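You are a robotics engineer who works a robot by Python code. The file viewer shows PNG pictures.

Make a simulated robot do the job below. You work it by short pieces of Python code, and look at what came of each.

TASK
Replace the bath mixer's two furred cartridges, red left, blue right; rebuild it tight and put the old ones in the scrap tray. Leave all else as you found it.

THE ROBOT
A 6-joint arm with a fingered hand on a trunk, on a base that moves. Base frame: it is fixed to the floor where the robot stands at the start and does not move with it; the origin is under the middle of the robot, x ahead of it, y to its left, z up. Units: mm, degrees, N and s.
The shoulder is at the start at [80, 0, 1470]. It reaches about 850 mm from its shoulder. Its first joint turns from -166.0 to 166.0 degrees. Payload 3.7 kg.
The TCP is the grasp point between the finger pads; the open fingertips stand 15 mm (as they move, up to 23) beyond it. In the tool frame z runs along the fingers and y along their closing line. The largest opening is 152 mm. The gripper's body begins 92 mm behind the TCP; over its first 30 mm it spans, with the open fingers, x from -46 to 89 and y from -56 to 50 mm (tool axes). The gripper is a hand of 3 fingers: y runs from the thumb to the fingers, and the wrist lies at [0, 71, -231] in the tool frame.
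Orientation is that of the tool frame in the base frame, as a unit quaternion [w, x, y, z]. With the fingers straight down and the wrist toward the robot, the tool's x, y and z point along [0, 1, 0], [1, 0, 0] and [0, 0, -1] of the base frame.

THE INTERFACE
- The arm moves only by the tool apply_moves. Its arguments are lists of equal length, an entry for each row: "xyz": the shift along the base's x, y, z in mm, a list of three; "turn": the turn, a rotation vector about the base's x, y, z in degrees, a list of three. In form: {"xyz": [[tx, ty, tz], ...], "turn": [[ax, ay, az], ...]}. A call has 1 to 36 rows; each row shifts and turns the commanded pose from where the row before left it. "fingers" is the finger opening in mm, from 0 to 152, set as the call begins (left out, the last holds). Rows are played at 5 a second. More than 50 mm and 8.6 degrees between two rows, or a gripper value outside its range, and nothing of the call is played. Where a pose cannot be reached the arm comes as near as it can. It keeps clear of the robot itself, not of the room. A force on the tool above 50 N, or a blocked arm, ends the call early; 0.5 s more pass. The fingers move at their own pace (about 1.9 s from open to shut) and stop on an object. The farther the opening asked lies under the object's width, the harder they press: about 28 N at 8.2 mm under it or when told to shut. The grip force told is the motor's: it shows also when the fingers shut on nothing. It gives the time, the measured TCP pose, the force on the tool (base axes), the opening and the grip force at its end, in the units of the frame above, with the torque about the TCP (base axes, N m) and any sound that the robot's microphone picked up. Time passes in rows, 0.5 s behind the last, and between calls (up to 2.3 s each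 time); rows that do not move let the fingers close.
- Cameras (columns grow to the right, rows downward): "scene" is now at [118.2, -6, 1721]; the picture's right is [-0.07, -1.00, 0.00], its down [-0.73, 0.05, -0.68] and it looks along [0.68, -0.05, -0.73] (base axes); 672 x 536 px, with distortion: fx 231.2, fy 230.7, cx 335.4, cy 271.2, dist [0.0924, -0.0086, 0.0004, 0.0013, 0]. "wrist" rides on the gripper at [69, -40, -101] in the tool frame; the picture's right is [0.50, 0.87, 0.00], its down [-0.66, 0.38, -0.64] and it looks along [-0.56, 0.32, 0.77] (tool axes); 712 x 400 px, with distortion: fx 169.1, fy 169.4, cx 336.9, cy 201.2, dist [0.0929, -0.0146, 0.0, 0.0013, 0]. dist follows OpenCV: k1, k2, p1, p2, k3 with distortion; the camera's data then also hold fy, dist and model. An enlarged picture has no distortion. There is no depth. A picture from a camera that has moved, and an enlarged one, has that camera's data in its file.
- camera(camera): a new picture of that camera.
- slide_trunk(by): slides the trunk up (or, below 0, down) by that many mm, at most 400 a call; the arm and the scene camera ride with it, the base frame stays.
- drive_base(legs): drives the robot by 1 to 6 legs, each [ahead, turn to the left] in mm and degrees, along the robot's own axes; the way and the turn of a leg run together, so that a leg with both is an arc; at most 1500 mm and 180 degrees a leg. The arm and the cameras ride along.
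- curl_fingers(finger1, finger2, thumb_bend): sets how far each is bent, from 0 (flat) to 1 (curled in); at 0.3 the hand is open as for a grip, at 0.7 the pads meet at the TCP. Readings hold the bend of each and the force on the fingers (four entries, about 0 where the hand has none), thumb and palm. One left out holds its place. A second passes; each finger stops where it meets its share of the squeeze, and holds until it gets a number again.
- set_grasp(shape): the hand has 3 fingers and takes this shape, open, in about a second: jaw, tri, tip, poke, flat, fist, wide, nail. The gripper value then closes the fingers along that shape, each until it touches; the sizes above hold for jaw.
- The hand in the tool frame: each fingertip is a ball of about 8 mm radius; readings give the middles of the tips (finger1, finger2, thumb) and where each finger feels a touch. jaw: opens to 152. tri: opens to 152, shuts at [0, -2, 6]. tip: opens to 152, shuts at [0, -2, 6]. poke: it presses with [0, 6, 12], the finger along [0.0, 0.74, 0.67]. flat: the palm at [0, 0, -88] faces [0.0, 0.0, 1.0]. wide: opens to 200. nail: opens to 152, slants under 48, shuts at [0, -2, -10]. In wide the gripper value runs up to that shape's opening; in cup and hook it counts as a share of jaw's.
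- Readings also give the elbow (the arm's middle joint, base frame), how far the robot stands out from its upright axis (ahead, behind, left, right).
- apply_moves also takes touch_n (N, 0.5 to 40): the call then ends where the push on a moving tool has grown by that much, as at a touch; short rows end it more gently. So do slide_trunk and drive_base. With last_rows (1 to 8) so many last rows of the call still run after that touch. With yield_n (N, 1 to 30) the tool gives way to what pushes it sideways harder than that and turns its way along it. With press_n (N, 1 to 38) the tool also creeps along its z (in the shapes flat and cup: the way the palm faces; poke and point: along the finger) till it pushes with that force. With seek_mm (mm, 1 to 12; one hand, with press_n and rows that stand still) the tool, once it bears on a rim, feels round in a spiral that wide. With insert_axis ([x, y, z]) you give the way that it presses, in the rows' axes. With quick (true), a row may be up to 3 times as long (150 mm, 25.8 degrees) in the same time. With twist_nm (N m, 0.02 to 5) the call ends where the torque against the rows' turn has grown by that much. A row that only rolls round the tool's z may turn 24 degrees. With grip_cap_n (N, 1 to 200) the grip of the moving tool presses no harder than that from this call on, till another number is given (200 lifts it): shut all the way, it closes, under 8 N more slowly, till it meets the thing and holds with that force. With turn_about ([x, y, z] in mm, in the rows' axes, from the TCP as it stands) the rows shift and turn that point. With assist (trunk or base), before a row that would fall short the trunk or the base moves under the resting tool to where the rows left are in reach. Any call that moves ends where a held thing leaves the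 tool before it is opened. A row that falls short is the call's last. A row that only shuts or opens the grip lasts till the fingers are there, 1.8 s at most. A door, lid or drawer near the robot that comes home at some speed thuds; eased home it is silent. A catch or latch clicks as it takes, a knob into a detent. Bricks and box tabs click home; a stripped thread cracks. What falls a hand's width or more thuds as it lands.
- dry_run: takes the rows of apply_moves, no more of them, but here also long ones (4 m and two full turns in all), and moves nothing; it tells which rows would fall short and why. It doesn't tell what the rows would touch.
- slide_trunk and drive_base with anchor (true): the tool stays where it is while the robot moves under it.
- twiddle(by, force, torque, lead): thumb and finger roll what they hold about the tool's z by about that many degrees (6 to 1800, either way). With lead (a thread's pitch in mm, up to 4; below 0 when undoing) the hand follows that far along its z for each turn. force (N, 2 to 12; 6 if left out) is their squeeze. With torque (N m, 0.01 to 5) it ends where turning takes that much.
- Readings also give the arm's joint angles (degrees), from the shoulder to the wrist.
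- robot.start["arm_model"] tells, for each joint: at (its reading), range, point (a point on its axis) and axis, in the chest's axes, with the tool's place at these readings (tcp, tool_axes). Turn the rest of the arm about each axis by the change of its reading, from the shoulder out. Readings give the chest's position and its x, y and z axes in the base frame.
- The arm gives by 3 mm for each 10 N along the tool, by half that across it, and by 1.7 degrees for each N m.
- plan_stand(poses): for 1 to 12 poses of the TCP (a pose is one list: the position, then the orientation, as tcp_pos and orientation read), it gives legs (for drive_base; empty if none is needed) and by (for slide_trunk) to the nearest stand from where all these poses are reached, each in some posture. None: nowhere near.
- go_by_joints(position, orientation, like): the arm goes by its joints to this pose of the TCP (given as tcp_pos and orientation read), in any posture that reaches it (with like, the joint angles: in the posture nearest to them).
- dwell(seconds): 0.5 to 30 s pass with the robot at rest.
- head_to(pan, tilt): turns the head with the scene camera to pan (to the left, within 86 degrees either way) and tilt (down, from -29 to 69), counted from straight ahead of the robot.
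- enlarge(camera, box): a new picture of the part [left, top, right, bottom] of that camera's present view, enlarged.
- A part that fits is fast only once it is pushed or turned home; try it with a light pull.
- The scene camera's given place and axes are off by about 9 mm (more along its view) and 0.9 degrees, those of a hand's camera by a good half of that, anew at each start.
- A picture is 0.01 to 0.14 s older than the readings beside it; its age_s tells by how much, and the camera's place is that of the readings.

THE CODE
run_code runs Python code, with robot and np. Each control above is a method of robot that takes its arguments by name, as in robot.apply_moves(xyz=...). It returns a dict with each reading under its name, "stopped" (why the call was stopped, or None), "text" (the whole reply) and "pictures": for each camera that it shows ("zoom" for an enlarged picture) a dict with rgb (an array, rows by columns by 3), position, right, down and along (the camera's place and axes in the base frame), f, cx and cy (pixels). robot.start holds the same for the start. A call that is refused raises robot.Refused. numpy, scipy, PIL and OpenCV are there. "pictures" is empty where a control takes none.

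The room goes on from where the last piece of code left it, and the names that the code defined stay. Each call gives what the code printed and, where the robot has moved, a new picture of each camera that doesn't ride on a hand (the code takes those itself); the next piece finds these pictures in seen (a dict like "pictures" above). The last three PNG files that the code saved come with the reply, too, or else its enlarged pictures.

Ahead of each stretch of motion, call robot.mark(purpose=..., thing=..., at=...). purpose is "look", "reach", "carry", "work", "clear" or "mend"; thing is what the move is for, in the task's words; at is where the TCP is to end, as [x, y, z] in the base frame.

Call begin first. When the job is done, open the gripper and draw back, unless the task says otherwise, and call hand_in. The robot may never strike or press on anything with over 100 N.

Request:
begin()

```text
The code runs in /workdir/runs/start0.
t: 0.0
tcp_pos: [327.2, -30.7, 798.2]
orientation: [0.0, 0.706, 0.708, 0.0]
wrist_force: [0.2, -0.3, 0.8]
moment: [-0.02, -0.02, 0.0]
gripper_width: 152.1
grip_force: 0.2
shape: jaw
bend: [0.3, 0.3, 0.3]
finger forces: [0.0, 0.0, 0.1, 0.0, 0.1, 0.0]
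fingertips: [[73.0, 41.6, 6.3], [-72.9, 41.2, 5.8], [0.0, -83.7, 5.6]]
joint angles: [5.5, 7.4, 0.0, 66.3, -3.9, -113.5, -5.8]
elbow: [159.2, -9.3, 1134.3]
trunk travel left (down, up): [-830.0, 10.0]
robot x, y, heading: [-0.5, 3.5, -0.1]
stands out: [452.0, 268.0, 304.0, 304.0]
chest position: [0.6, 0.0, 1470.3]
chest axes: [[1.0, 0.0, 0.0], [0.0, 1.0, 0.0], [0.0, 0.0, 1.0]]
head pan, tilt: [-3.9, 46.9]
at 0 s; pictures: scene
```

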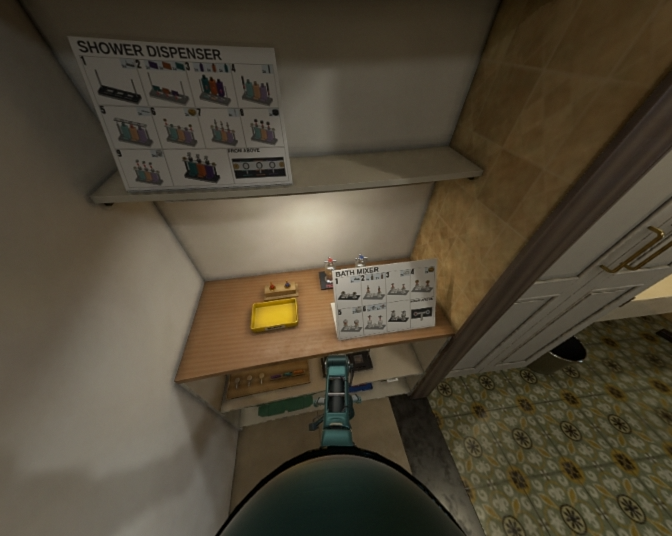

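```python
print(robot.start.keys())
for k,v in robot.start.items():
    if k!='pictures': print(k, v)
r=robot.enlarge(camera="scene", box=[325,250,445,345])
from PIL import Image
Image.fromarray(r['pictures']['zoom']['rgb']).save('a.png')
print({k:v for k,v in r['pictures']['zoom'].items() if k!='rgb'}, r['pictures']['zoom']['rgb'].shape)
r=robot.enlarge(camera="scene", box=[240,245,380,345])
Image.fromarray(r['pictures']['zoom']['rgb']).save('b.png')
r=robot.enlarge(camera="scene", box=[210,330,420,440])
Image.fromarray(r['pictures']['zoom']['rgb']).save('c.png')
```

```text
dict_keys(['stopped', 'text', 't', 'tcp_pos', 'orientation', 'wrist_force', 'moment', 'gripper_width', 'grip_force', 'shape', 'bend', 'finger forces', 'fingertips', 'joint angles', 'elbow', 'trunk travel left (down, up)', 'robot x, y, heading', 'stands out', 'chest position', 'chest axes', 'head pan, tilt', 'pictures', 'arm_model'])
stopped None
text t: 0.0
tcp_pos: [327.2, -30.7, 798.2]
orientation: [0.0, 0.706, 0.708, 0.0]
wrist_force: [0.2, -0.3, 0.8]
moment: [-0.02, -0.02, 0.0]
gripper_width: 152.1
grip_force: 0.2
shape: jaw
bend: [0.3, 0.3, 0.3]
finger forces: [0.0, 0.0, 0.1, 0.0, 0.1, 0.0]
fingertips: [[73.0, 41.6, 6.3], [-72.9, 41.2, 5.8], [0.0, -83.7, 5.6]]
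joint angles: [5.5, 7.4, 0.0, 66.3, -3.9, -113.5, -5.8]
elbow: [159.2, -9.3, 1134.3]
trunk travel left (down, up): [-830.0, 10.0]
robot x, y, heading: [-0.5, 3.5, -0.1]
stands out: [452.0, 268.0, 304.0, 304.0]
chest position: [0.6, 0.0, 1470.3]
chest axes: [[1.0, 0.0, 0.0], [0.0, 1.0, 0.0], [0.0, 0.0, 1.0]]
head pan, tilt: [-3.9, 46.9]
t 0.0
tcp_pos [327.2, -30.7, 798.2]
orientation [0.0, 0.706, 0.708, 0.0]
wrist_force [0.2, -0.3, 0.8]
moment [-0.02, -0.02, 0.0]
gripper_width 152.1
grip_force 0.2
shape jaw
bend [0.3, 0.3, 0.3]
finger forces [0.0, 0.0, 0.1, 0.0, 0.1, 0.0]
fingertips [[73.0, 41.6, 6.3], [-72.9, 41.2, 5.8], [0.0, -83.7, 5.6]]
joint angles [5.5, 7.4, 0.0, 66.3, -3.9, -113.5, -5.8]
elbow [159.2, -9.3, 1134.3]
trunk travel left (down, up) [-830.0, 10.0]
robot x, y, heading [-0.5, 3.5, -0.1]
stands out [452.0, 268.0, 304.0, 304.0]
chest position [0.6, 0.0, 1470.3]
chest axes [[1.0, 0.0, 0.0], [0.0, 1.0, 0.0], [0.0, 0.0, 1.0]]
head pan, tilt [-3.9, 46.9]
arm_model {'at': [5.49, 7.39, 0.0, 66.28, -3.88, -113.46, -5.8], 'range': [[-164.0, 164.0], [-66.0, 124.0], [0.0, 0.0], [2.0, 147.0], [-164.0, 164.0], [-115.0, 55.0], [-172.0, 172.0]], 'point': [[80.0, 0.0, 98.3], [80.0, 0.0, 0.0], [93.1, -1.3, -101.5], [158.3, -7.5, -333.9], [228.5, -14.3, -391.1], [398.5, -30.6, -441.2], [353.5, -30.6, -494.8]], 'axis': [[0.0, 0.0, -1.0], [-0.0956, -0.9954, 0.0], [0.0, 0.0, 0.0], [-0.0956, -0.9954, 0.0], [0.9553, -0.0918, -0.2812], [-0.0765, -0.995, 0.0649], [-0.6423, -0.0006, -0.7664]], 'slides': [False, False, False, False, False, False, False], 'tcp': [327.9, -30.6, -671.8], 'tool_axes': [[-0.001, 1.0, 0.0], [1.0, 0.001, 0.0006], [0.0006, 0.0001, -1.0]]}
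{'position': array([ 118.2,   -6. , 1721. ]), 'right': array([-0.0687, -0.9976,  0.    ]), 'down': array([-0.7288,  0.0502, -0.6829]), 'along': array([ 0.6813, -0.0469, -0.7305]), 'f': 1315.7, 'cx': 60.4, 'cy': 120.7, 'age_s': 0.1} (538, 672, 3)
at 0 s; pictures: a.png, b.png, c.png
```

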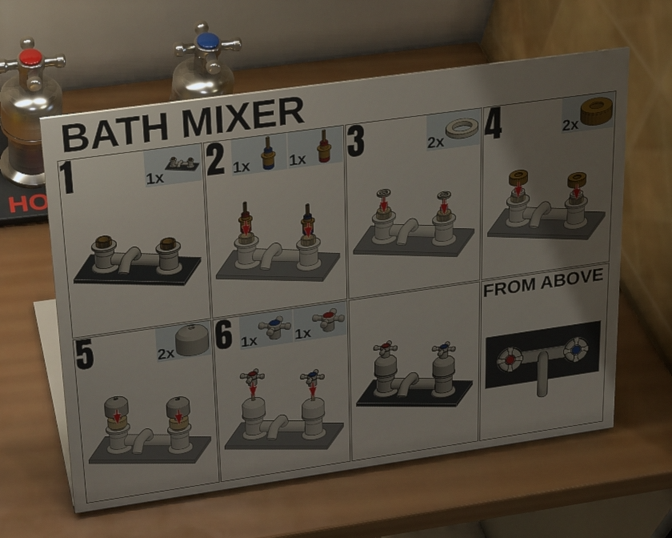

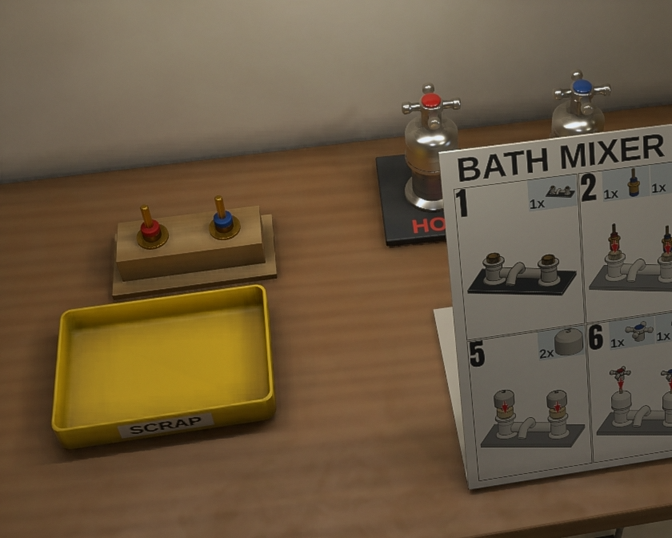

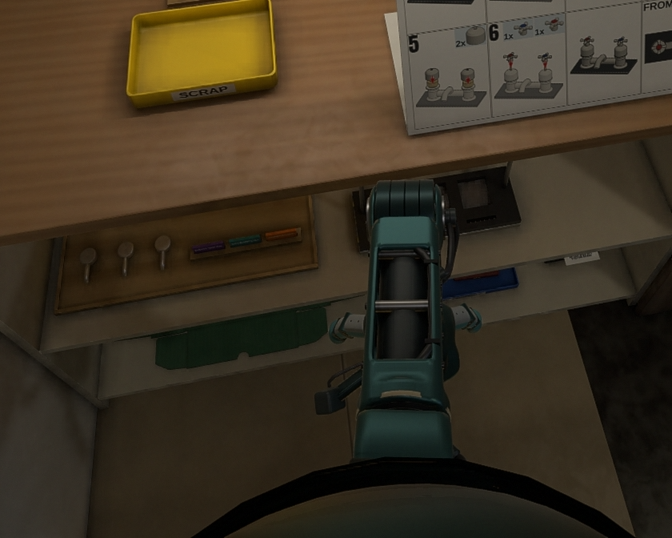

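```python
def zoom(box,name,cam="scene"):
    r=robot.enlarge(camera=cam, box=box)
    p=r['pictures']['zoom']
    Image.fromarray(p['rgb']).save(name)
    return p
p=zoom([332,265,392,310],'a.png')
p=zoom([382,260,442,305],'b.png')
p=zoom([335,298,395,340],'c.png')
```

```text
at 0 s; pictures: a.png, b.png, c.png
```

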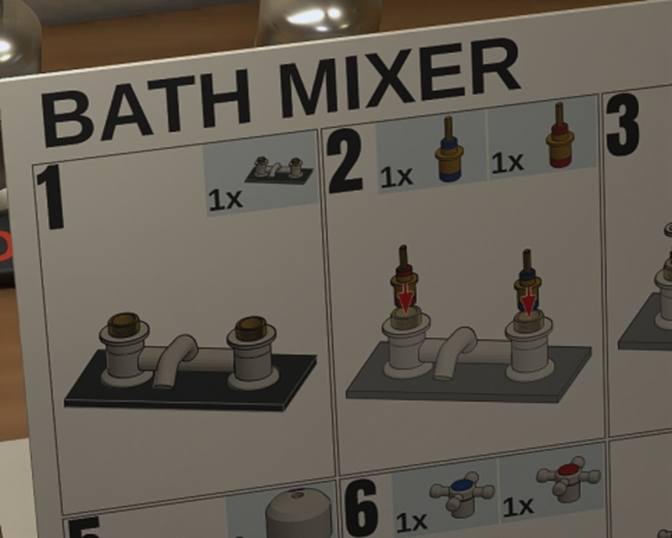

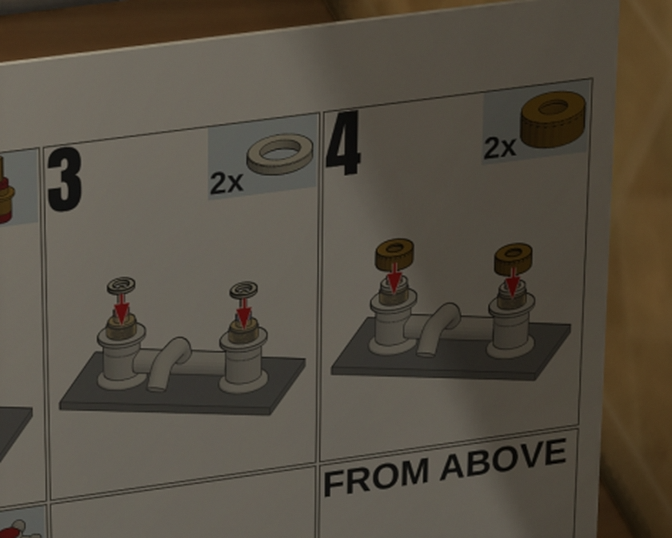

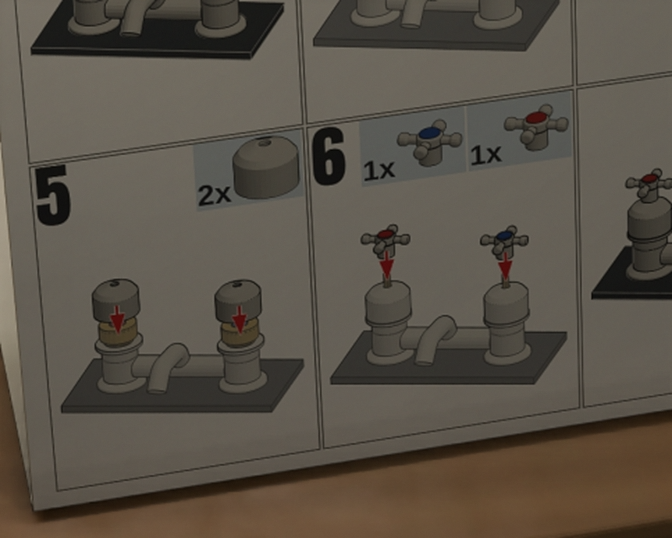

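```python
p=zoom([380,290,440,335],'a.png')
p=zoom([315,250,375,295],'b.png')
p=zoom([255,272,305,310],'c.png')
r=robot.camera(camera='wrist')
print({k:v for k,v in r['pictures']['wrist'].items() if k!='rgb'})
print({k:v for k,v in robot.start['pictures']['scene'].items() if k!='rgb'})
```

```text
{'position': array([288.3,  39.8, 898.3]), 'right': array([8.652e-01, 5.013e-01, 3.000e-04]), 'down': array([ 0.3833, -0.6617,  0.6443]), 'along': array([ 0.3231, -0.5574, -0.7647]), 'f': 169.1, 'cx': 336.9, 'cy': 201.2, 'fy': 169.4, 'dist': array([ 0.0929, -0.0146,  0.    ,  0.0013,  0.    ]), 'model': 'radial', 'age_s': 0.113}
{'position': array([ 118.2,   -6. , 1721. ]), 'right': array([-0.0687, -0.9976,  0.    ]), 'down': array([-0.7288,  0.0502, -0.6829]), 'along': array([ 0.6813, -0.0469, -0.7305]), 'f': 231.2, 'cx': 335.4, 'cy': 271.2, 'fy': 230.7, 'dist': array([ 0.0924, -0.0086,  0.0004,  0.0013,  0.    ]), 'model': 'radial', 'age_s': 0.1}
at 0 s; pictures: a.png, b.png, c.png
```

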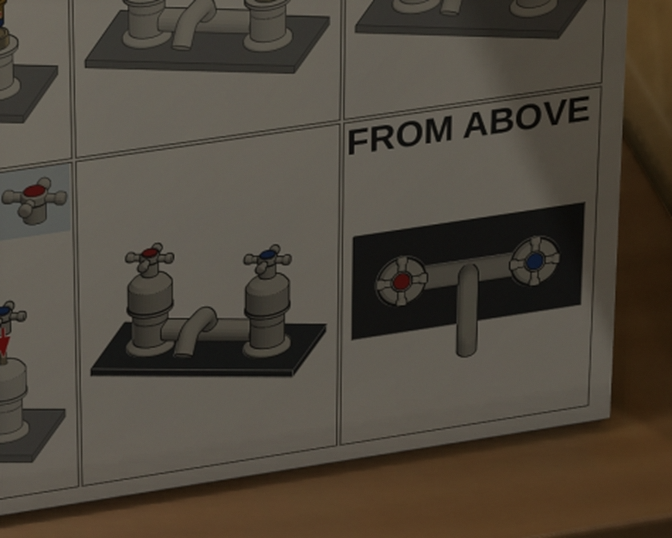

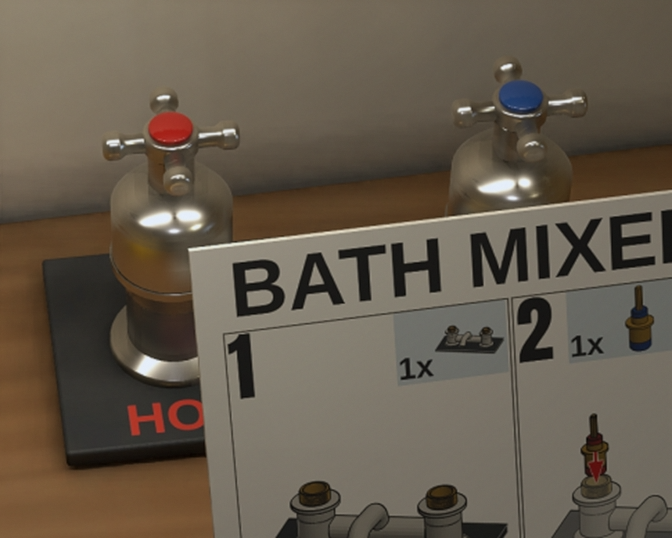

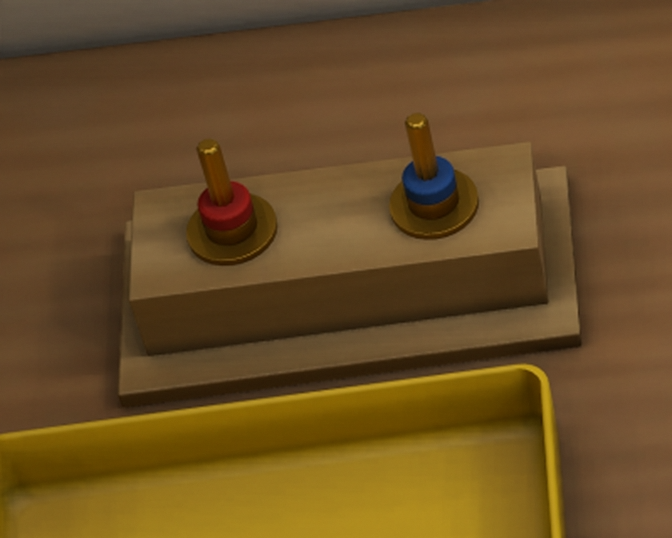

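```python
W0=r['pictures']['wrist']
Image.fromarray(W0['rgb']).resize((1424,800),Image.LANCZOS).save('a.png')
S0=robot.start['pictures']['scene']
Image.fromarray(S0['rgb']).resize((1344,1072),Image.LANCZOS).save('b.png')
```

```text
at 0 s; pictures: a.png, b.png
```

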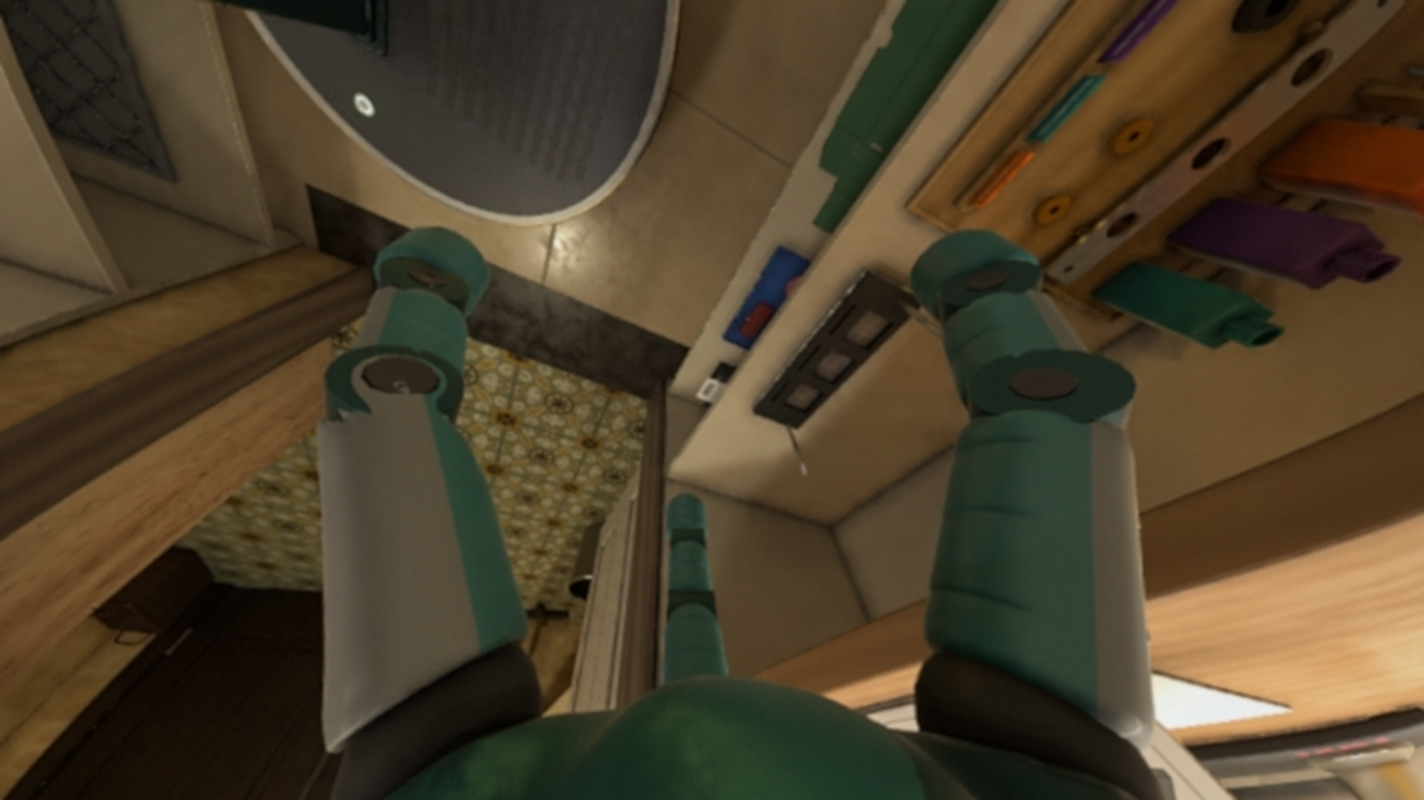

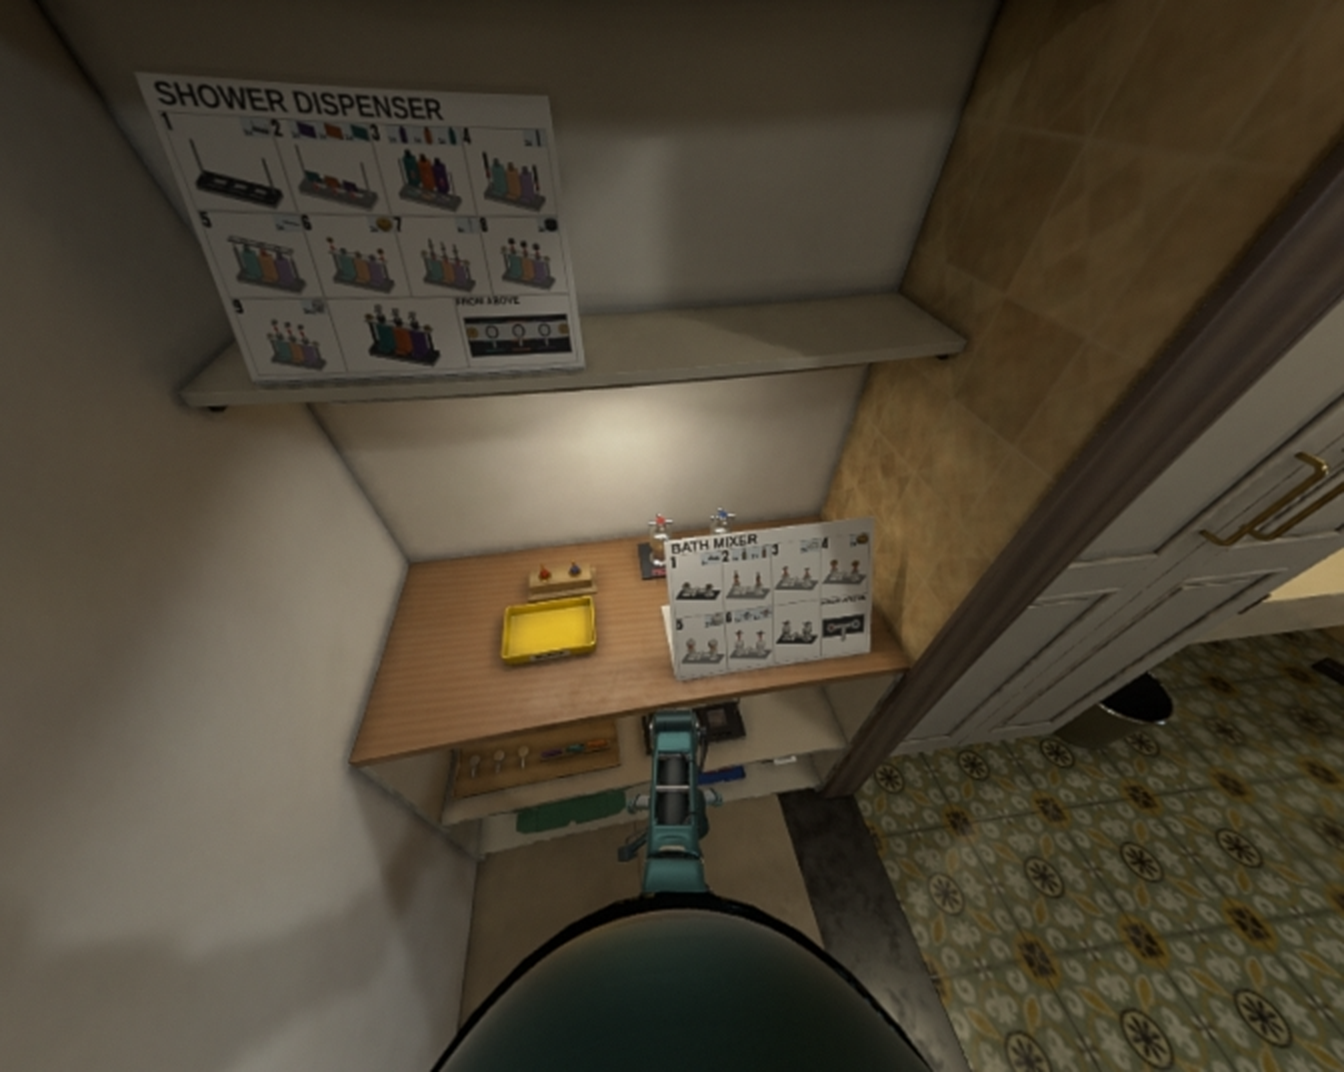

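```python
import cv2
from scipy.spatial.transform import Rotation as Rot
def ray(p,u,v):
    fx=p['f']; fy=p.get('fy',fx)
    if 'dist' in p and p['dist'] is not None:
        K=np.array([[fx,0,p['cx']],[0,fy,p['cy']],[0,0,1]])
        x,y=cv2.undistortPointsIter(np.array([[[u,v]]],float),K,np.array(p['dist'],float),None,None,(cv2.TERM_CRITERIA_COUNT|cv2.TERM_CRITERIA_EPS,100,1e-9))[0,0]
    else:
        x=(u-p['cx'])/fx; y=(v-p['cy'])/fy
    d=x*np.array(p['right'])+y*np.array(p['down'])+np.array(p['along'])
    return np.array(p['position'],float), d/np.linalg.norm(d)
def proj(p,X):
    X=np.atleast_2d(np.array(X,float))-np.array(p['position'])
    c=np.stack([X@p['right'],X@p['down'],X@p['along']],1)
    x=c[:,0]/c[:,2]; y=c[:,1]/c[:,2]
    fx=p['f']; fy=p.get('fy',fx)
    if 'dist' in p and p['dist'] is not None:
        k1,k2,p1,p2,k3=p['dist']; r2=x*x+y*y
        s=1+k1*r2+k2*r2**2+k3*r2**3
        x,y=x*s+2*p1*x*y+p2*(r2+2*x*x), y*s+p1*(r2+2*y*y)+2*p2*x*y
    return np.stack([fx*x+p['cx'],fy*y+p['cy']],1)
def onz(p,u,v,z):
    o,d=ray(p,u,v); return o+d*(z-o[2])/d[2]
def tri(*obs):
    A=np.zeros((3,3)); b=np.zeros(3); rs=[]
    for p,u,v in obs:
        o,d=ray(p,u,v); M=np.eye(3)-np.outer(d,d); A+=M; b+=M@o; rs.append((o,M))
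    X=np.linalg.solve(A,b)
    return X, [round(float(np.linalg.norm(M@(X-o))),1) for o,M in rs]
np.set_printoptions(precision=1,suppress=True,linewidth=150)
print('sheet foot rear-left', tri((S0,331,303),(W0,645,354)))
print('tray corner', tri((S0,310,382.5),(W0,454,103.5)))
print('black plate corner', tri((S0,372.5,367),(W0,376,205)))
print('shelf right front', tri((S0,423,374),(W0,334,237)))
za=zoom([520,280,712,400],'a.png','wrist')
```

```text
sheet foot rear-left (array([741.6, -26.8, 838.9]), [1.7, 1.7])
tray corner (array([503.8,  84.6, 543.7]), [3.8, 3.8])
black plate corner (array([ 591. , -230.7,  460.5]), [7.7, 7.7])
shelf right front (array([ 566.1, -497.4,  421.6]), [16.5, 16.5])
at 0 s; pictures: a.png
```

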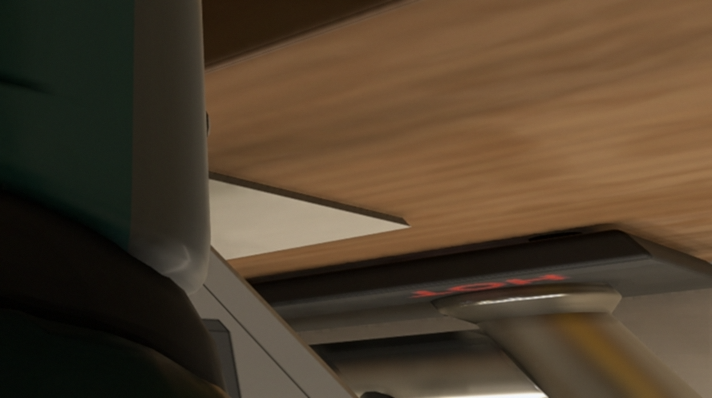

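```python
zb=zoom([315,250,375,295],'b.png')
zc=zoom([240,245,380,345],'c.png')
zd=zoom([325,250,445,345],'c.png')
print('plate FL top', tri((zb,67,458),(za,620,231)))
print('plate FL top', tri((zb,67,466),(za,612,225)))
print('foot', tri((zd,34,301),(za,408,226)))
for z in (840,860):
    print(z)
    for n,(u,v) in dict(benchFL=(176,382),benchFR=(455,333.5),benchBL=(205,281),benchBR=(412,257)).items():
        print(n,onz(S0,u,v,z))
    for n,(u,v) in dict(sheetFL=(76,512),sheetFR=(612,429),footRL=(34,301)).items():
        print(n,onz(zd,u,v,z))
    for n,(u,v) in dict(rackFL=(112,301),rackFR=(278,279),trayFL=(62,447),trayFR=(274,418),plateFL=(386,247),plateBL=(376,160)).items():
        print(n,onz(zc,u,v,z))
    print('tap base',onz(zb,168,335,z+10))
```

```text
plate FL top (array([823.9,  14.8, 840.2]), [0.9, 0.9])
plate FL top (array([820.7,  14.9, 838.7]), [1.0, 1.0])
foot (array([741.5, -26.3, 840. ]), [1.1, 1.1])
840
benchFL [451.8 526.3 840. ]
benchFR [ 559.8 -523.6  840. ]
benchBL [918.3 579.2 840. ]
benchBR [1017.5 -487.8  840. ]
sheetFL [555.8 -47.3 840. ]
sheetFR [ 594.8 -454.5  840. ]
footRL [741.3 -27.4 840. ]
rackFL [771.2 279.7 840. ]
rackFR [786.5 122.1 840. ]
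trayFL [618.3 301.2 840. ]
trayFR [634.  119.6 840. ]
plateFL [818.9  16.2 840. ]
plateBL [938.   23.8 840. ]
tap base [883.1 -31.3 850. ]
860
benchFL [444.2 514.2 860. ]
benchFR [ 549.8 -511.8  860. ]
benchBL [900.1 566.  860. ]
benchBR [ 997.1 -476.9  860. ]
sheetFL [545.9 -46.4 860. ]
sheetFR [ 584.  -444.3  860. ]
footRL [727.1 -26.9 860. ]
rackFL [756.3 273.2 860. ]
rackFR [771.3 119.2 860. ]
trayFL [607.  294.2 860. ]
trayFR [622.3 116.7 860. ]
plateFL [803.   15.7 860. ]
plateBL [919.4  23.1 860. ]
tap base [865.5 -30.7 870. ]
at 0 s; pictures: b.png, c.png
```

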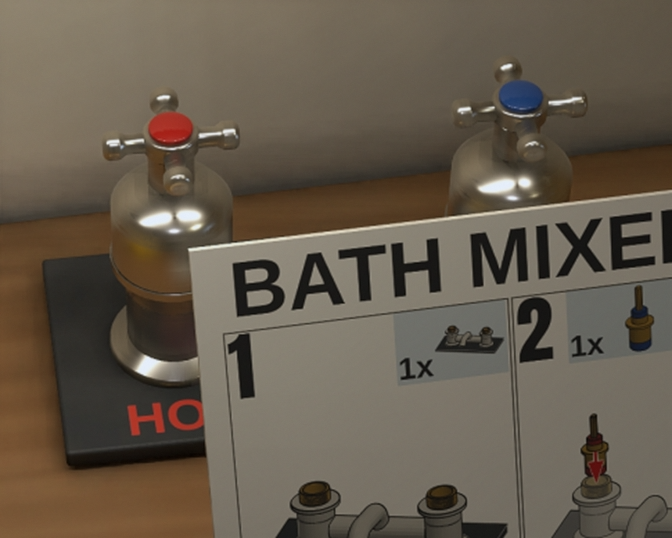

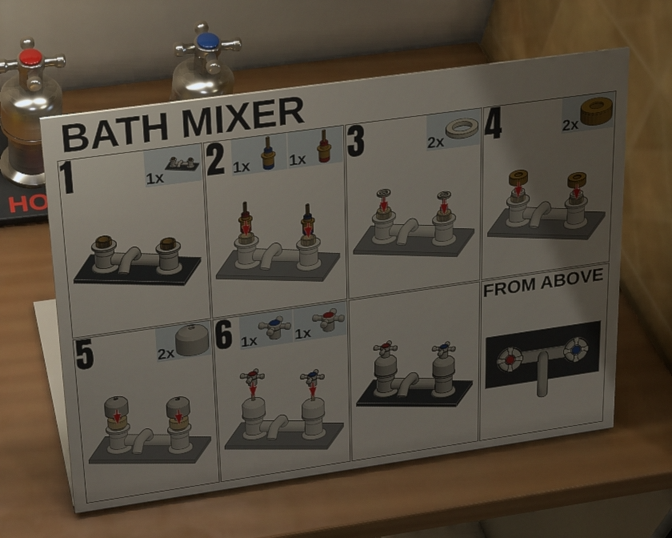

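```python
from scipy.optimize import least_squares
th=np.radians(5.7); e1=np.array([np.cos(th),np.sin(th),0]); e2=np.array([-np.sin(th),np.cos(th),0]); e3=np.array([0,0,1.])
B=np.stack([e1,e2,e3])
def f(q):
    x,y,a,w,h,l=q
    u=np.array([np.sin(a),-np.cos(a),0]); n=np.array([np.cos(a),np.sin(a),0])
    v=n*np.sin(l)+e3*np.cos(l)
    BL=np.array([x,y,840]); P=[BL,BL+w*u,BL+h*v,BL+w*u+h*v]
    f.P=P
    return (proj(zd,P)-np.array([[76,512],[612,429],[40,117],[629,47]])).ravel()
s=least_squares(f,[556,-47,0.1,410,290,0.4]); print(s.x,np.degrees(s.x[[2,5]]),s.fun); f(s.x); print(np.array(f.P)); print(np.array(f.P)@B.T)
def onplane(p,u,v,n,c):
    o,d=ray(p,u,v); return o+d*(c-o@n)/(d@n)
wall=(np.array([918.3,579.2,0])@e1+np.array([1017.5,-487.8,0])@e1)/2; print('wall',wall)
X=onplane(S0,450,146,e1,wall); print('shelf back',X, onplane(S0,330,155,e1,wall))
for uv in [(483,171),(90,197),(335,187)]: print(onz(S0,*uv,X[2])@B.T)
print('handle top', onplane(zb,170,128,e1,875)@B.T, onplane(zb,521,96,e1,875)@B.T)
print('shroud bottom', onplane(zb,170,262,e1,875)@B.T)
am=robot.start['arm_model']
def fk(q,full=False):
    R=np.eye(3); t=np.zeros(3); pts=[]
    for i in range(7):
        a=np.array(am['axis'][i]); p=np.array(am['point'][i])
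        pts.append(R@p+t)
        if np.linalg.norm(a)<.5: continue
        Ri=Rot.from_rotvec(a/np.linalg.norm(a)*np.radians(q[i]-am['at'][i])).as_matrix()
        t=R@(p-Ri@p)+t; R=R@Ri
    T=np.array(am['tool_axes']).T
    if full: return R@np.array(am['tcp'])+t, R@T, np.array(pts)
    return R@np.array(am['tcp'])+t, R@T
P=np.array(am['point']); print(np.linalg.norm(P[3]-P[1]), np.linalg.norm(P[5]-P[3]))
for e in (2,10,20,30,40,66): 
    q=list(am['at']); q[3]=e; p=fk(q,True)[2]; print(e,np.linalg.norm(p[5]-p[1]))
```

```text
[556.  -47.3   0.1 409.1 296.5   0.5] [ 5.4 30.4] [-0.1 -0.2  0.   0.2  0.1  0.3 -0.  -0.3]
[[ 556.   -47.3  840. ]
 [ 594.6 -454.5  840. ]
 [ 705.2  -33.1 1095.8]
 [ 743.8 -440.4 1095.8]]
[[ 548.5 -102.3  840. ]
 [ 546.5 -511.3  840. ]
 [ 698.5 -103.  1095.8]
 [ 696.4 -512.1 1095.8]]
wall 967.6531987287553
shelf back [1020.9 -485.5 1391.1] [ 977.1  -46.  1396.6]
[ 758.2 -581.2 1391.1]
[ 774.2  492.  1391.1]
[ 753.2 -124.5 1391.1]
handle top [ 875.  -121.8  978.7] [ 875.  -270.2  973.2]
shroud bottom [ 875.  -120.5  898.2]
343.0398664878471 264.0888865514791
2 604.1213269996891
10 606.8490116844821
20 606.1713299944578
30 600.9589749406815
40 591.2536906702844
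66 545.6553423622044
at 0 s; pictures: none, as the robot has not moved
```

```python
uv=np.array([[540,222],[672,100],[680,10],[248,15],[400,178],[300,80],[620,185],[470,212]])/2
def f(q):
    return [np.linalg.norm(onz(W0,u,v,q[0])[:2]-q[2:4])-q[1] for u,v in uv]+[(q[2])*.3,(q[3]-3)*.3]
s=least_squares(f,[250,270,0,0]); print('base',s.x,s.fun)
for h in (150,250,350): print(h,[onz(W0,u,v,h)[:2] for u,v in uv])
def Ryaw(a):
    a=np.radians(a); y=np.array([np.cos(a),np.sin(a),0]); z=np.array([0,0,-1.]); return np.stack([np.cross(y,z),y,z],1)
rng=np.array(am['range'])
idx=[0,1,3,4,5,6]
def ik(p,R,q0):
    def g(x):
        q=np.zeros(7); q[idx]=x; P,RR=fk(q)
        return np.r_[P-p, 200*Rot.from_matrix(RR@R.T).as_rotvec()]
    x0=np.clip(np.array(q0,float)[idx],rng[idx,0]+.1,rng[idx,1]-.1)
    s=least_squares(g,x0,bounds=(rng[idx,0],rng[idx,1]))
    q=np.zeros(7); q[idx]=s.x; return q,np.linalg.norm(s.fun)
# in the bench frame, chest at (bx,by,cz)
def test(tcp,yaw,chest,q0):
    q,e=ik(np.array(tcp)-chest,Ryaw(yaw),q0)
    pts=fk(q,True)[2]+chest
    w=pts[5]; d=pts[4]-w; d/=np.linalg.norm(d)
    # distance of forearm axis to sheet's top edge (line along y)
    v=np.array([698,1096])-w[[0,2]]; dd=d[[0,2]]/np.linalg.norm(d[[0,2]])
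    cl=dd[0]*v[1]-dd[1]*v[0]
    return q,e,cl,pts[3]
for bx in (200,220):
  for cz in (1400,1440,1470):
    for yaw in (90,120,135,150,165):
        q,e,cl,el=test([875,-122,912],yaw,np.array([bx,-160,cz]),[0,50,0,40,-30,-60,-120])
        print(bx,cz,yaw,q,round(e,1),round(cl),el)
```

```text
base [222.2 275.8   4.    9.4] [-3.7  7.4 -4.7  0.6  4.5 -2.3 -0.4 -1.5  1.2  1.9]
150 [array([ 148.1, -239.2]), array([285.3,  38.4]), array([251.2, 120. ]), array([-255.1, -197. ]), array([ -76.7, -299.9]), array([-203.5, -239.3]), array([ 257.5, -104.5]), array([  32.6, -291.5])]
250 [array([ 166.9, -201.9]), array([285.7,  38.6]), array([256.1, 109.3]), array([-182.5, -165.3]), array([ -27.9, -254.5]), array([-137.8, -202. ]), array([261.6, -85.2]), array([  66.8, -247.3])]
350 [array([ 185.6, -164.7]), array([286.1,  38.8]), array([261.1,  98.6]), array([-109.9, -133.7]), array([  20.8, -209.1]), array([ -72.1, -164.7]), array([265.7, -65.9]), array([ 101., -203.])]
200 1400 90 [-10.   60.1   0.   13.5 -39.7 -77.2 -69.2] 33.7 91 [ 588.5 -105.5 1260.3]
200 1400 120 [ -9.9  59.3   0.   13.5 -42.6 -61.9 -92.9] 11.7 84 [ 586.7 -106.5 1256.1]
200 1400 135 [  -9.2   59.1    0.    13.5  -40.2  -53.7 -106.8] 1.5 83 [ 586.8 -110.5 1254.7]
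200 1400 150 [  -7.8   49.5    0.    34.5  -29.1  -54.2 -131.2] 0.0 59 [ 559.6 -121.5 1205. ]
200 1400 165 [  -6.1   45.9    0.    41.8  -17.3  -51.  -152.4] 0.0 51 [ 548.1 -131.3 1187.9]
200 1440 90 [ -9.8  56.5   0.   13.5 -40.4 -72.2 -66.1] 45.8 97 [ 579.3 -108.3 1280.7]
200 1440 120 [ -9.7  55.5   0.   13.5 -44.5 -56.8 -88.8] 24.5 89 [ 576.9 -109.4 1275.7]
200 1440 135 [  -8.9   55.2    0.    13.5  -43.   -48.3 -102.3] 14.6 86 [ 576.5 -113.3 1273.9]
200 1440 150 [  -7.7   54.9    0.    13.5  -37.3  -40.  -119.2] 6.2 84 [ 576.7 -119.6 1272.7]
200 1440 165 [  -6.1   54.8    0.    13.5  -25.3  -32.8 -141.9] 0.3 84 [ 577.4 -128.2 1272. ]
200 1470 90 [ -9.6  53.8   0.   13.5 -41.  -68.3 -63.7] 56.1 100 [ 571.8 -110.6 1296.6]
200 1470 120 [ -9.4  52.7   0.   13.5 -46.3 -52.9 -85.6] 35.6 90 [ 568.8 -111.9 1291.2]
200 1470 135 [ -8.7  52.3   0.   13.5 -45.5 -44.3 -98.6] 26.0 87 [ 568.  -115.7 1289. ]
200 1470 150 [  -7.6   52.     0.    13.5  -40.6  -35.7 -115. ] 17.9 85 [ 567.9 -121.7 1287.5]
200 1470 165 [  -6.    51.8    0.    13.5  -28.5  -28.1 -138.1] 12.2 83 [ 568.3 -129.7 1286.5]
220 1400 90 [-10.5  59.8   0.   13.5 -39.5 -79.6 -69.6] 21.5 94 [ 607.3 -103.1 1258.5]
220 1400 120 [-10.4  56.1   0.   20.1 -41.2 -67.  -96. ] 0.0 80 [ 597.9 -105.2 1239. ]
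220 1400 135 [  -9.5   46.9    0.    39.9  -35.1  -65.5 -116.7] 0.0 54 [ 569.3 -114.8 1192.3]
220 1400 150 [  -8.1   42.6    0.    48.6  -27.1  -60.7 -134.9] 0.0 44 [ 554.1 -123.7 1172.4]
220 1400 165 [  -6.3   40.1    0.    53.5  -16.3  -56.6 -154.2] 0.0 40 [ 545.  -132.8 1161.4]
220 1440 90 [-10.3  56.1   0.   13.5 -40.1 -74.4 -66.5] 33.6 101 [ 597.9 -105.9 1278.7]
220 1440 120 [-10.2  55.2   0.   13.5 -44.1 -59.1 -89.3] 12.1 93 [ 595.4 -106.7 1273.9]
220 1440 135 [  -9.5   54.9    0.    13.5  -42.4  -50.6 -102.9] 2.0 90 [ 595.1 -110.7 1272.2]
220 1440 150 [  -8.1   45.7    0.    33.4  -31.2  -50.1 -127.8] 0.0 68 [ 566.  -122.  1226.8]
220 1440 165 [  -6.3   42.     0.    40.8  -18.8  -46.4 -150.1] 0.0 60 [ 553.  -131.9 1210. ]
220 1470 90 [-10.1  53.4   0.   13.5 -40.7 -70.4 -64. ] 43.9 104 [ 590.2 -108.3 1294.5]
220 1470 120 [-10.   52.3   0.   13.5 -45.8 -55.  -86.1] 23.1 95 [ 587.1 -109.3 1289.2]
220 1470 135 [ -9.3  51.9   0.   13.5 -44.9 -46.5 -99.2] 13.3 92 [ 586.5 -113.2 1287.2]
220 1470 150 [  -8.1   51.6    0.    13.5  -39.9  -37.8 -115.7] 5.0 90 [ 586.5 -119.4 1285.7]
220 1470 165 [  -6.3   48.3    0.    20.8  -25.   -33.6 -142.1] 0.0 83 [ 576.3 -129.3 1269.1]
at 0 s; pictures: none, as the robot has not moved
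```

```python
def plane(p,a,b):
    o,d1=ray(p,*a); o,d2=ray(p,*b); n=np.cross(d1,d2); n/=np.linalg.norm(n); return n,n@o
def line2(pl1,pl2):
    d=np.cross(pl1[0],pl2[0]); d/=np.linalg.norm(d)
    X=np.linalg.solve(np.array([pl1[0],pl2[0],e2]),[pl1[1],pl2[1],0]); return X@B.T,np.round(d@B.T,3).tolist()
ze=zoom([210,330,420,440],'a.png')
zf=zoom([300,0,560,250],'b.png','wrist')
print('mid shelf',line2(plane(ze,(45,352),(620,250)),plane(W0,(505,0),(335,233))))
print('bottom shelf',line2(plane(ze,(108,402),(560,311)),plane(W0,(444,0),(337,196))))
print('bench top edge',line2(plane(ze,(0,237),(672,128)),plane(W0,(712,268),(420,345))))
zg=zoom([100,0,400,170],'c.png','wrist')
```

```text
mid shelf (array([448.2,  -0. , 585.9]), [0.009, -0.999, -0.044])
bottom shelf (array([357.8,  -0. , 684.9]), [-0.023, -0.99, 0.14])
bench top edge (array([501.1,  -0. , 844.7]), [0.006, -1.0, -0.018])
at 0 s; pictures: a.png, b.png, c.png
```

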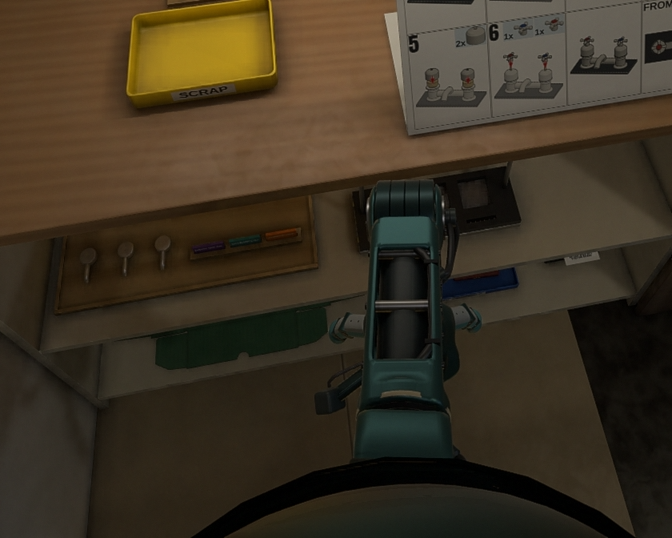

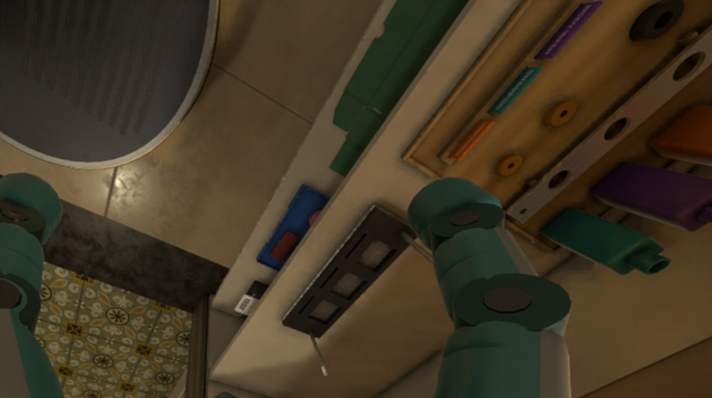

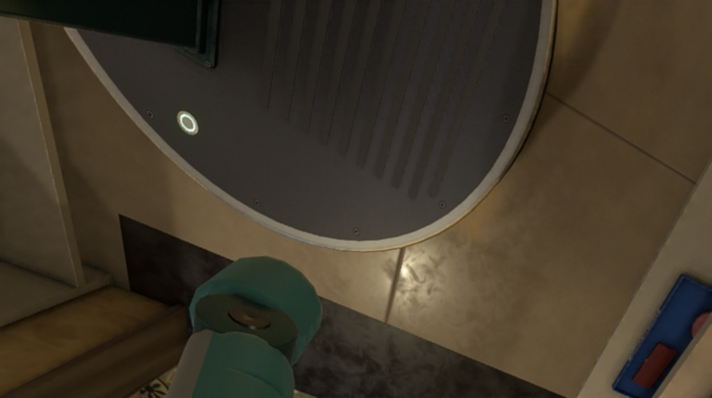

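```python
for z in (0,60,120,200):
    print(z,'bottom wrist',[ (onz(zf,u,v,z)@B.T)[:2] for u,v in [(388,0),(214,303),(300,140)]],'scene',[(onz(ze,u,v,z)@B.T)[:2] for u,v in [(108,402),(560,311),(630,300)]])
for z in (400,450,500,550):
    print(z,'mid wrist',[ (onz(zf,u,v,z)@B.T)[:2] for u,v in [(478,0),(210,374)]],'scene',[(onz(ze,u,v,z)@B.T)[:2] for u,v in [(45,352),(620,250)]])
rim=[(66,28),(100,85),(150,145),(210,198),(280,235),(350,251),(410,246),(470,212),(515,155),(545,85),(556,10)]
for z in (150,220,300):
    print(z,[(onz(zg,u,v,z))[:2].round().tolist() for u,v in rim])
```

```text
0 bottom wrist [array([576.7, 266.9]), array([ 573.9, -623.6]), array([557.2, -23.7])] scene [array([512.4, 487.1]), array([ 521. , -424.2]), array([ 516.8, -575.5])]
60 bottom wrist [array([557.6, 249.8]), array([ 555. , -581.2]), array([539.4, -21.4])] scene [array([498.6, 469.5]), array([ 506.9, -410. ]), array([ 502.8, -556. ])]
120 bottom wrist [array([538.5, 232.7]), array([ 536.1, -538.8]), array([521.6, -19.1])] scene [array([484.9, 451.9]), array([ 492.8, -395.8]), array([ 488.9, -536.6])]
200 bottom wrist [array([513. , 209.9]), array([ 510.9, -482.3]), array([497.9, -16. ])] scene [array([466.5, 428.5]), array([ 474.1, -376.9]), array([ 470.3, -510.6])]
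400 mid wrist [array([545.6, 196.6]), array([ 538. , -567.5])] scene [array([504.5, 471.6]), array([ 500.5, -458.1])]
450 mid wrist [array([520.1, 178. ]), array([ 513.2, -509.5])] scene [array([489.8, 453.1]), array([ 486. , -441.5])]
500 mid wrist [array([494.5, 159.3]), array([ 488.4, -451.4])] scene [array([475.1, 434.6]), array([ 471.4, -424.8])]
550 mid wrist [array([468.9, 140.7]), array([ 463.6, -393.4])] scene [array([460.5, 416.1]), array([ 456.9, -408.1])]
150 [[-256.0, -194.0], [-225.0, -235.0], [-170.0, -275.0], [-94.0, -304.0], [3.0, -304.0], [103.0, -273.0], [183.0, -218.0], [246.0, -128.0], [273.0, -32.0], [273.0, 53.0], [251.0, 118.0]]
220 [[-205.0, -172.0], [-177.0, -209.0], [-127.0, -246.0], [-58.0, -272.0], [30.0, -272.0], [120.0, -244.0], [192.0, -194.0], [250.0, -112.0], [274.0, -25.0], [274.0, 52.0], [254.0, 110.0]]
300 [[-147.0, -147.0], [-122.0, -180.0], [-78.0, -212.0], [-17.0, -235.0], [60.0, -235.0], [140.0, -210.0], [204.0, -167.0], [254.0, -94.0], [276.0, -18.0], [276.0, 50.0], [258.0, 102.0]]
at 0 s; pictures: none, as the robot has not moved
```

```python
ST={'r':robot.start}
def upd(r):
    if 'tcp_pos' in r: ST['r']=r
    return r
def cur():
    r=ST['r']; q=r['orientation']
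    return np.array(r['tcp_pos'],float), Rot.from_quat([q[1],q[2],q[3],q[0]]).as_matrix()
def yaw_of(R): return np.degrees(np.arctan2(R[1,1],R[0,1]))
def show(r,extra=()):
    upd(r); p,R=cur()
    tilt=np.degrees(np.arccos(-R[2,2]))
    print('t',r['t'],'tcp',p,'yaw %.1f tilt %.1f'%(yaw_of(R),tilt),'F',r['wrist_force'],'M',r['moment'],'w',r['gripper_width'],'g',r['grip_force'],'stop',r['stopped'])
    print('   q',r['joint angles'],'chest',r['chest position'],'tips',r['fingertips'],'ff',r['finger forces'])
    known=('t:','tcp_pos','orientation','wrist_force','moment','gripper_width','grip_force','shape','bend','finger forces','fingertips','joint angles','elbow','trunk travel','robot x','stands out','chest','head pan')
    for l in r['text'].splitlines():
        if not l.startswith(known): print('   >',l)
    return r
from scipy.interpolate import PchipInterpolator
def path_rows(wps,step=40,astep=7.5,start=None,ease=True,minrows=1):
    """wps: list of (pos, yaw); smooth path from the present pose; returns xyz, turn rows"""
    p0,R0=start if start is not None else cur()
    y0=yaw_of(R0)
    P=np.array([np.r_[p0,y0]]+[np.r_[np.array(p,float),y] for p,y in wps])
    d=np.maximum(np.linalg.norm(np.diff(P[:,:3],axis=0),axis=1)/step,np.abs(np.diff(P[:,3]))/astep)+1e-6
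    s=np.r_[0,np.cumsum(d)]
    F=PchipInterpolator(s,P) if len(P)>2 else (lambda t: P[0]+(np.atleast_1d(t)/s[-1])[:,None]*(P[1]-P[0]))
    ss=np.linspace(0,s[-1],600); Q=F(ss)
    dl=np.maximum(np.linalg.norm(np.diff(Q[:,:3],axis=0),axis=1)/step,np.abs(np.diff(Q[:,3]))/astep)+1e-9
    L=np.r_[0,np.cumsum(dl)]
    n=max(minrows,int(np.ceil(L[-1]+(1.6 if ease and L[-1]>1 else 0))))
    w=np.ones(n)
    if ease and n>=4: w[0]=w[-1]=.4; w[1]=w[-2]=.8
    elif ease and n==3: w[0]=w[-1]=.6
    u=np.r_[0,np.cumsum(w)]/w.sum()*L[-1]
    Q=F(np.interp(u,L,ss))
    Rs=[R0]; res=Rot.from_matrix(R0@Ryaw(y0).T).as_rotvec()
    for i in range(1,n+1):
        Rs.append(Rot.from_rotvec(res*(1-i/n)).as_matrix()@Ryaw(Q[i,3]))
    xyz=np.diff(Q[:,:3],axis=0)
    turn=np.array([np.degrees(Rot.from_matrix(Rs[i+1]@Rs[i].T).as_rotvec()) for i in range(n)])
    return xyz.round(3).tolist(),turn.round(3).tolist(),Q
xyz,turn,Q=path_rows([([345,20,900],45),([370,80,990],90)])
print(len(xyz)); print(robot.dry_run(xyz=xyz,turn=turn)['text'])
q=am['at']
for row in Q:
    q,e=ik(row[:3]-np.array([0.6,0,1470.3]),Ryaw(row[3]),q); print(row,q,round(e,1))
```

```text
14
would fall short: row 2, 3, 4, 5, 6, 7, 8, 9, 10, 11, 12, 13, 14 (row 2: joint 5 at its end (1 is at the shoulder); short by 15.0 mm and 5.0 degrees; no clear posture reaches the last pose from here; it does with the tool turned by [21.0, -21.0, 0.0] degrees about the base axes; with assist the robot looks for a place from which the rows are in reach)
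fingertips at the last pose, as now bent (base frame): [[298.0, 122.0, 984.0], [444.0, 122.0, 984.0], [371.0, -4.0, 984.0]]
[327.2 -30.7 798.2   0.2] [   5.5    7.2    0.    66.5   -4.  -113.5   -5.9] 0.0
[328.1 -27.7 805.1   3.1] [   4.3    6.7    0.    68.7   -5.2 -115.    -7.9] 0.4
[330.1 -21.6 818.9   8.9] [   2.2    5.5    0.    71.9   -7.8 -115.   -12.2] 10.8
[332.8 -13.7 835.8  16.1] [  -0.3    3.5    0.    76.8  -11.2 -115.   -18.1] 22.0
[335.6  -5.6 852.4  23.3] [  -2.6    1.4    0.    82.3  -14.6 -115.   -24.5] 31.1
[338.6   2.8 868.7  30.6] [  -4.8   -0.4    0.    87.5  -18.  -115.   -31.3] 38.1
[341.7  11.3 884.6  37.8] [  -7.1   -1.7    0.    92.3  -21.3 -115.   -38.1] 43.3
[345.   20.1 900.2  45.1] [  -9.4   -2.6    0.    96.6  -24.6 -115.   -45. ] 46.7
[348.5  29.1 915.4  52.3] [ -11.7   -3.     0.   100.3  -27.7 -115.   -51.9] 48.8
[352.2  38.4 930.4  59.6] [ -14.2   -3.     0.   103.5  -30.7 -115.   -58.7] 49.5
[356.2  47.9 945.1  66.8] [ -16.7   -2.7    0.   106.4  -33.5 -115.   -65.4] 49.1
[360.3  57.7 959.5  74.1] [ -19.3   -1.9    0.   108.8  -36.2 -115.   -72.1] 47.6
[364.6  67.7 973.6  81.3] [ -21.9   -0.9    0.   110.8  -38.7 -115.   -78.7] 45.0
[368.2  75.9 984.6  87.1] [ -23.9    0.2    0.   112.2  -40.5 -115.   -83.9] 42.3
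[370.  80. 990.  90.] [ -24.9    0.8    0.   112.9  -41.3 -115.   -86.4] 40.7
at 0 s; pictures: scene
```

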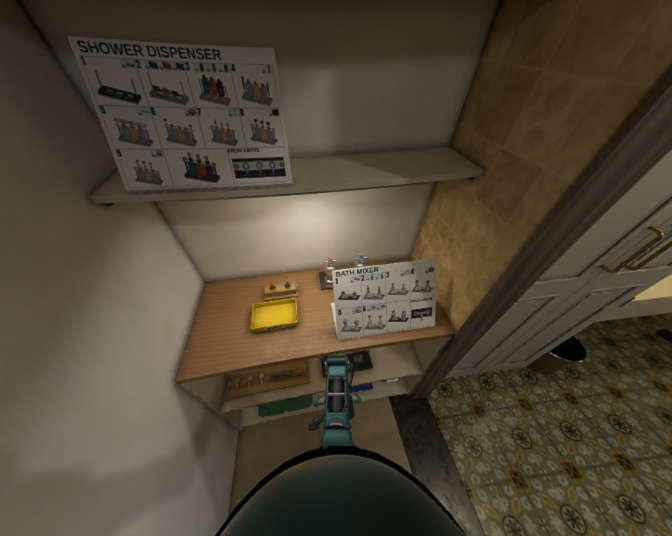

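```python
for wps in ([([335,0,805],45),([355,50,850],95),([385,120,960],150)],):
    xyz,turn,Q=path_rows(wps,astep=8.2)
    print(len(xyz)); print(robot.dry_run(xyz=xyz,turn=turn)['text'])
    q=am['at']
    for row in Q:
        q,e=ik(row[:3]-np.array([0.6,0,1470.3]),Ryaw(row[3]),q); print(row,q,round(e,1))
```

```text
20
every row is in reach
fingertips at the last pose, as now bent (base frame): [[313.0, 78.0, 954.0], [386.0, 204.0, 954.0], [458.0, 78.0, 954.0]]
[327.2 -30.7 798.2   0.2] [   5.5    7.2    0.    66.5   -4.  -113.5   -5.9] 0.0
[327.5 -28.9 798.2   3.4] [   4.5    7.1    0.    66.6   -5.5 -113.3   -8.2] 0.0
[328.1 -25.1 798.6   9.9] [   2.3    6.9    0.    66.9   -8.5 -113.   -12.8] 0.0
[329.3 -19.9 799.5  18.1] [  -0.4    6.6    0.    67.6  -12.2 -112.3  -18.5] 0.0
[330.8 -14.3 800.8  26.2] [  -3.1    6.1    0.    68.5  -15.8 -111.5  -24. ] 0.0
[332.5  -8.3 802.4  34.4] [  -5.8    5.6    0.    69.6  -19.2 -110.5  -29.6] 0.0
[334.4  -2.  804.4  42.5] [  -8.5    4.9    0.    70.8  -22.4 -109.2  -35. ] 0.0
[336.5   4.7 807.   50.7] [ -11.2    4.2    0.    72.3  -25.4 -107.7  -40.5] 0.0
[339.2  12.1 811.8  58.8] [ -13.8    3.5    0.    74.4  -28.3 -106.5  -46.1] 0.0
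[342.3  20.  818.5  66.9] [ -16.4    2.6    0.    76.9  -31.  -105.2  -51.9] 0.0
[345.8  28.3 826.6  75.1] [ -18.8    1.8    0.    79.8  -33.4 -103.9  -57.9] 0.0
[349.5  37.  835.7  83.2] [ -21.1    1.     0.    82.8  -35.6 -102.5  -64.1] 0.0
[353.3  46.  845.5  91.4] [ -23.3    0.2    0.    85.8  -37.4 -100.8  -70.4] 0.0
[357.1  55.1 855.9  99.5] [-25.2  -0.5   0.   88.9 -38.8 -98.8 -76.8] 0.0
[361.1  64.6 868.3 107.7] [-27.   -1.1   0.   92.3 -39.7 -96.9 -83.6] 0.0
[365.3  74.5 882.6 115.8] [-28.6  -1.6   0.   96.  -40.1 -95.1 -90.7] 0.0
[369.7  84.8 898.7 123.9] [-29.9  -1.9   0.   99.8 -40.  -93.5 -98.2] 0.0
[374.3  95.4 916.5 132.1] [ -31.    -1.9    0.   103.6  -39.1  -92.  -106. ] 0.0
[379.  106.4 935.6 140.2] [ -31.8   -1.5    0.   107.4  -37.6  -90.9 -114.1] 0.0
[383.  115.4 951.7 146.7] [ -32.4   -0.9    0.   110.3  -35.8  -90.2 -120.8] 0.0
[385. 120. 960. 150.] [ -32.6   -0.5    0.   111.7  -34.8  -90.1 -124.1] 0.0
at 0 s; pictures: scene
```

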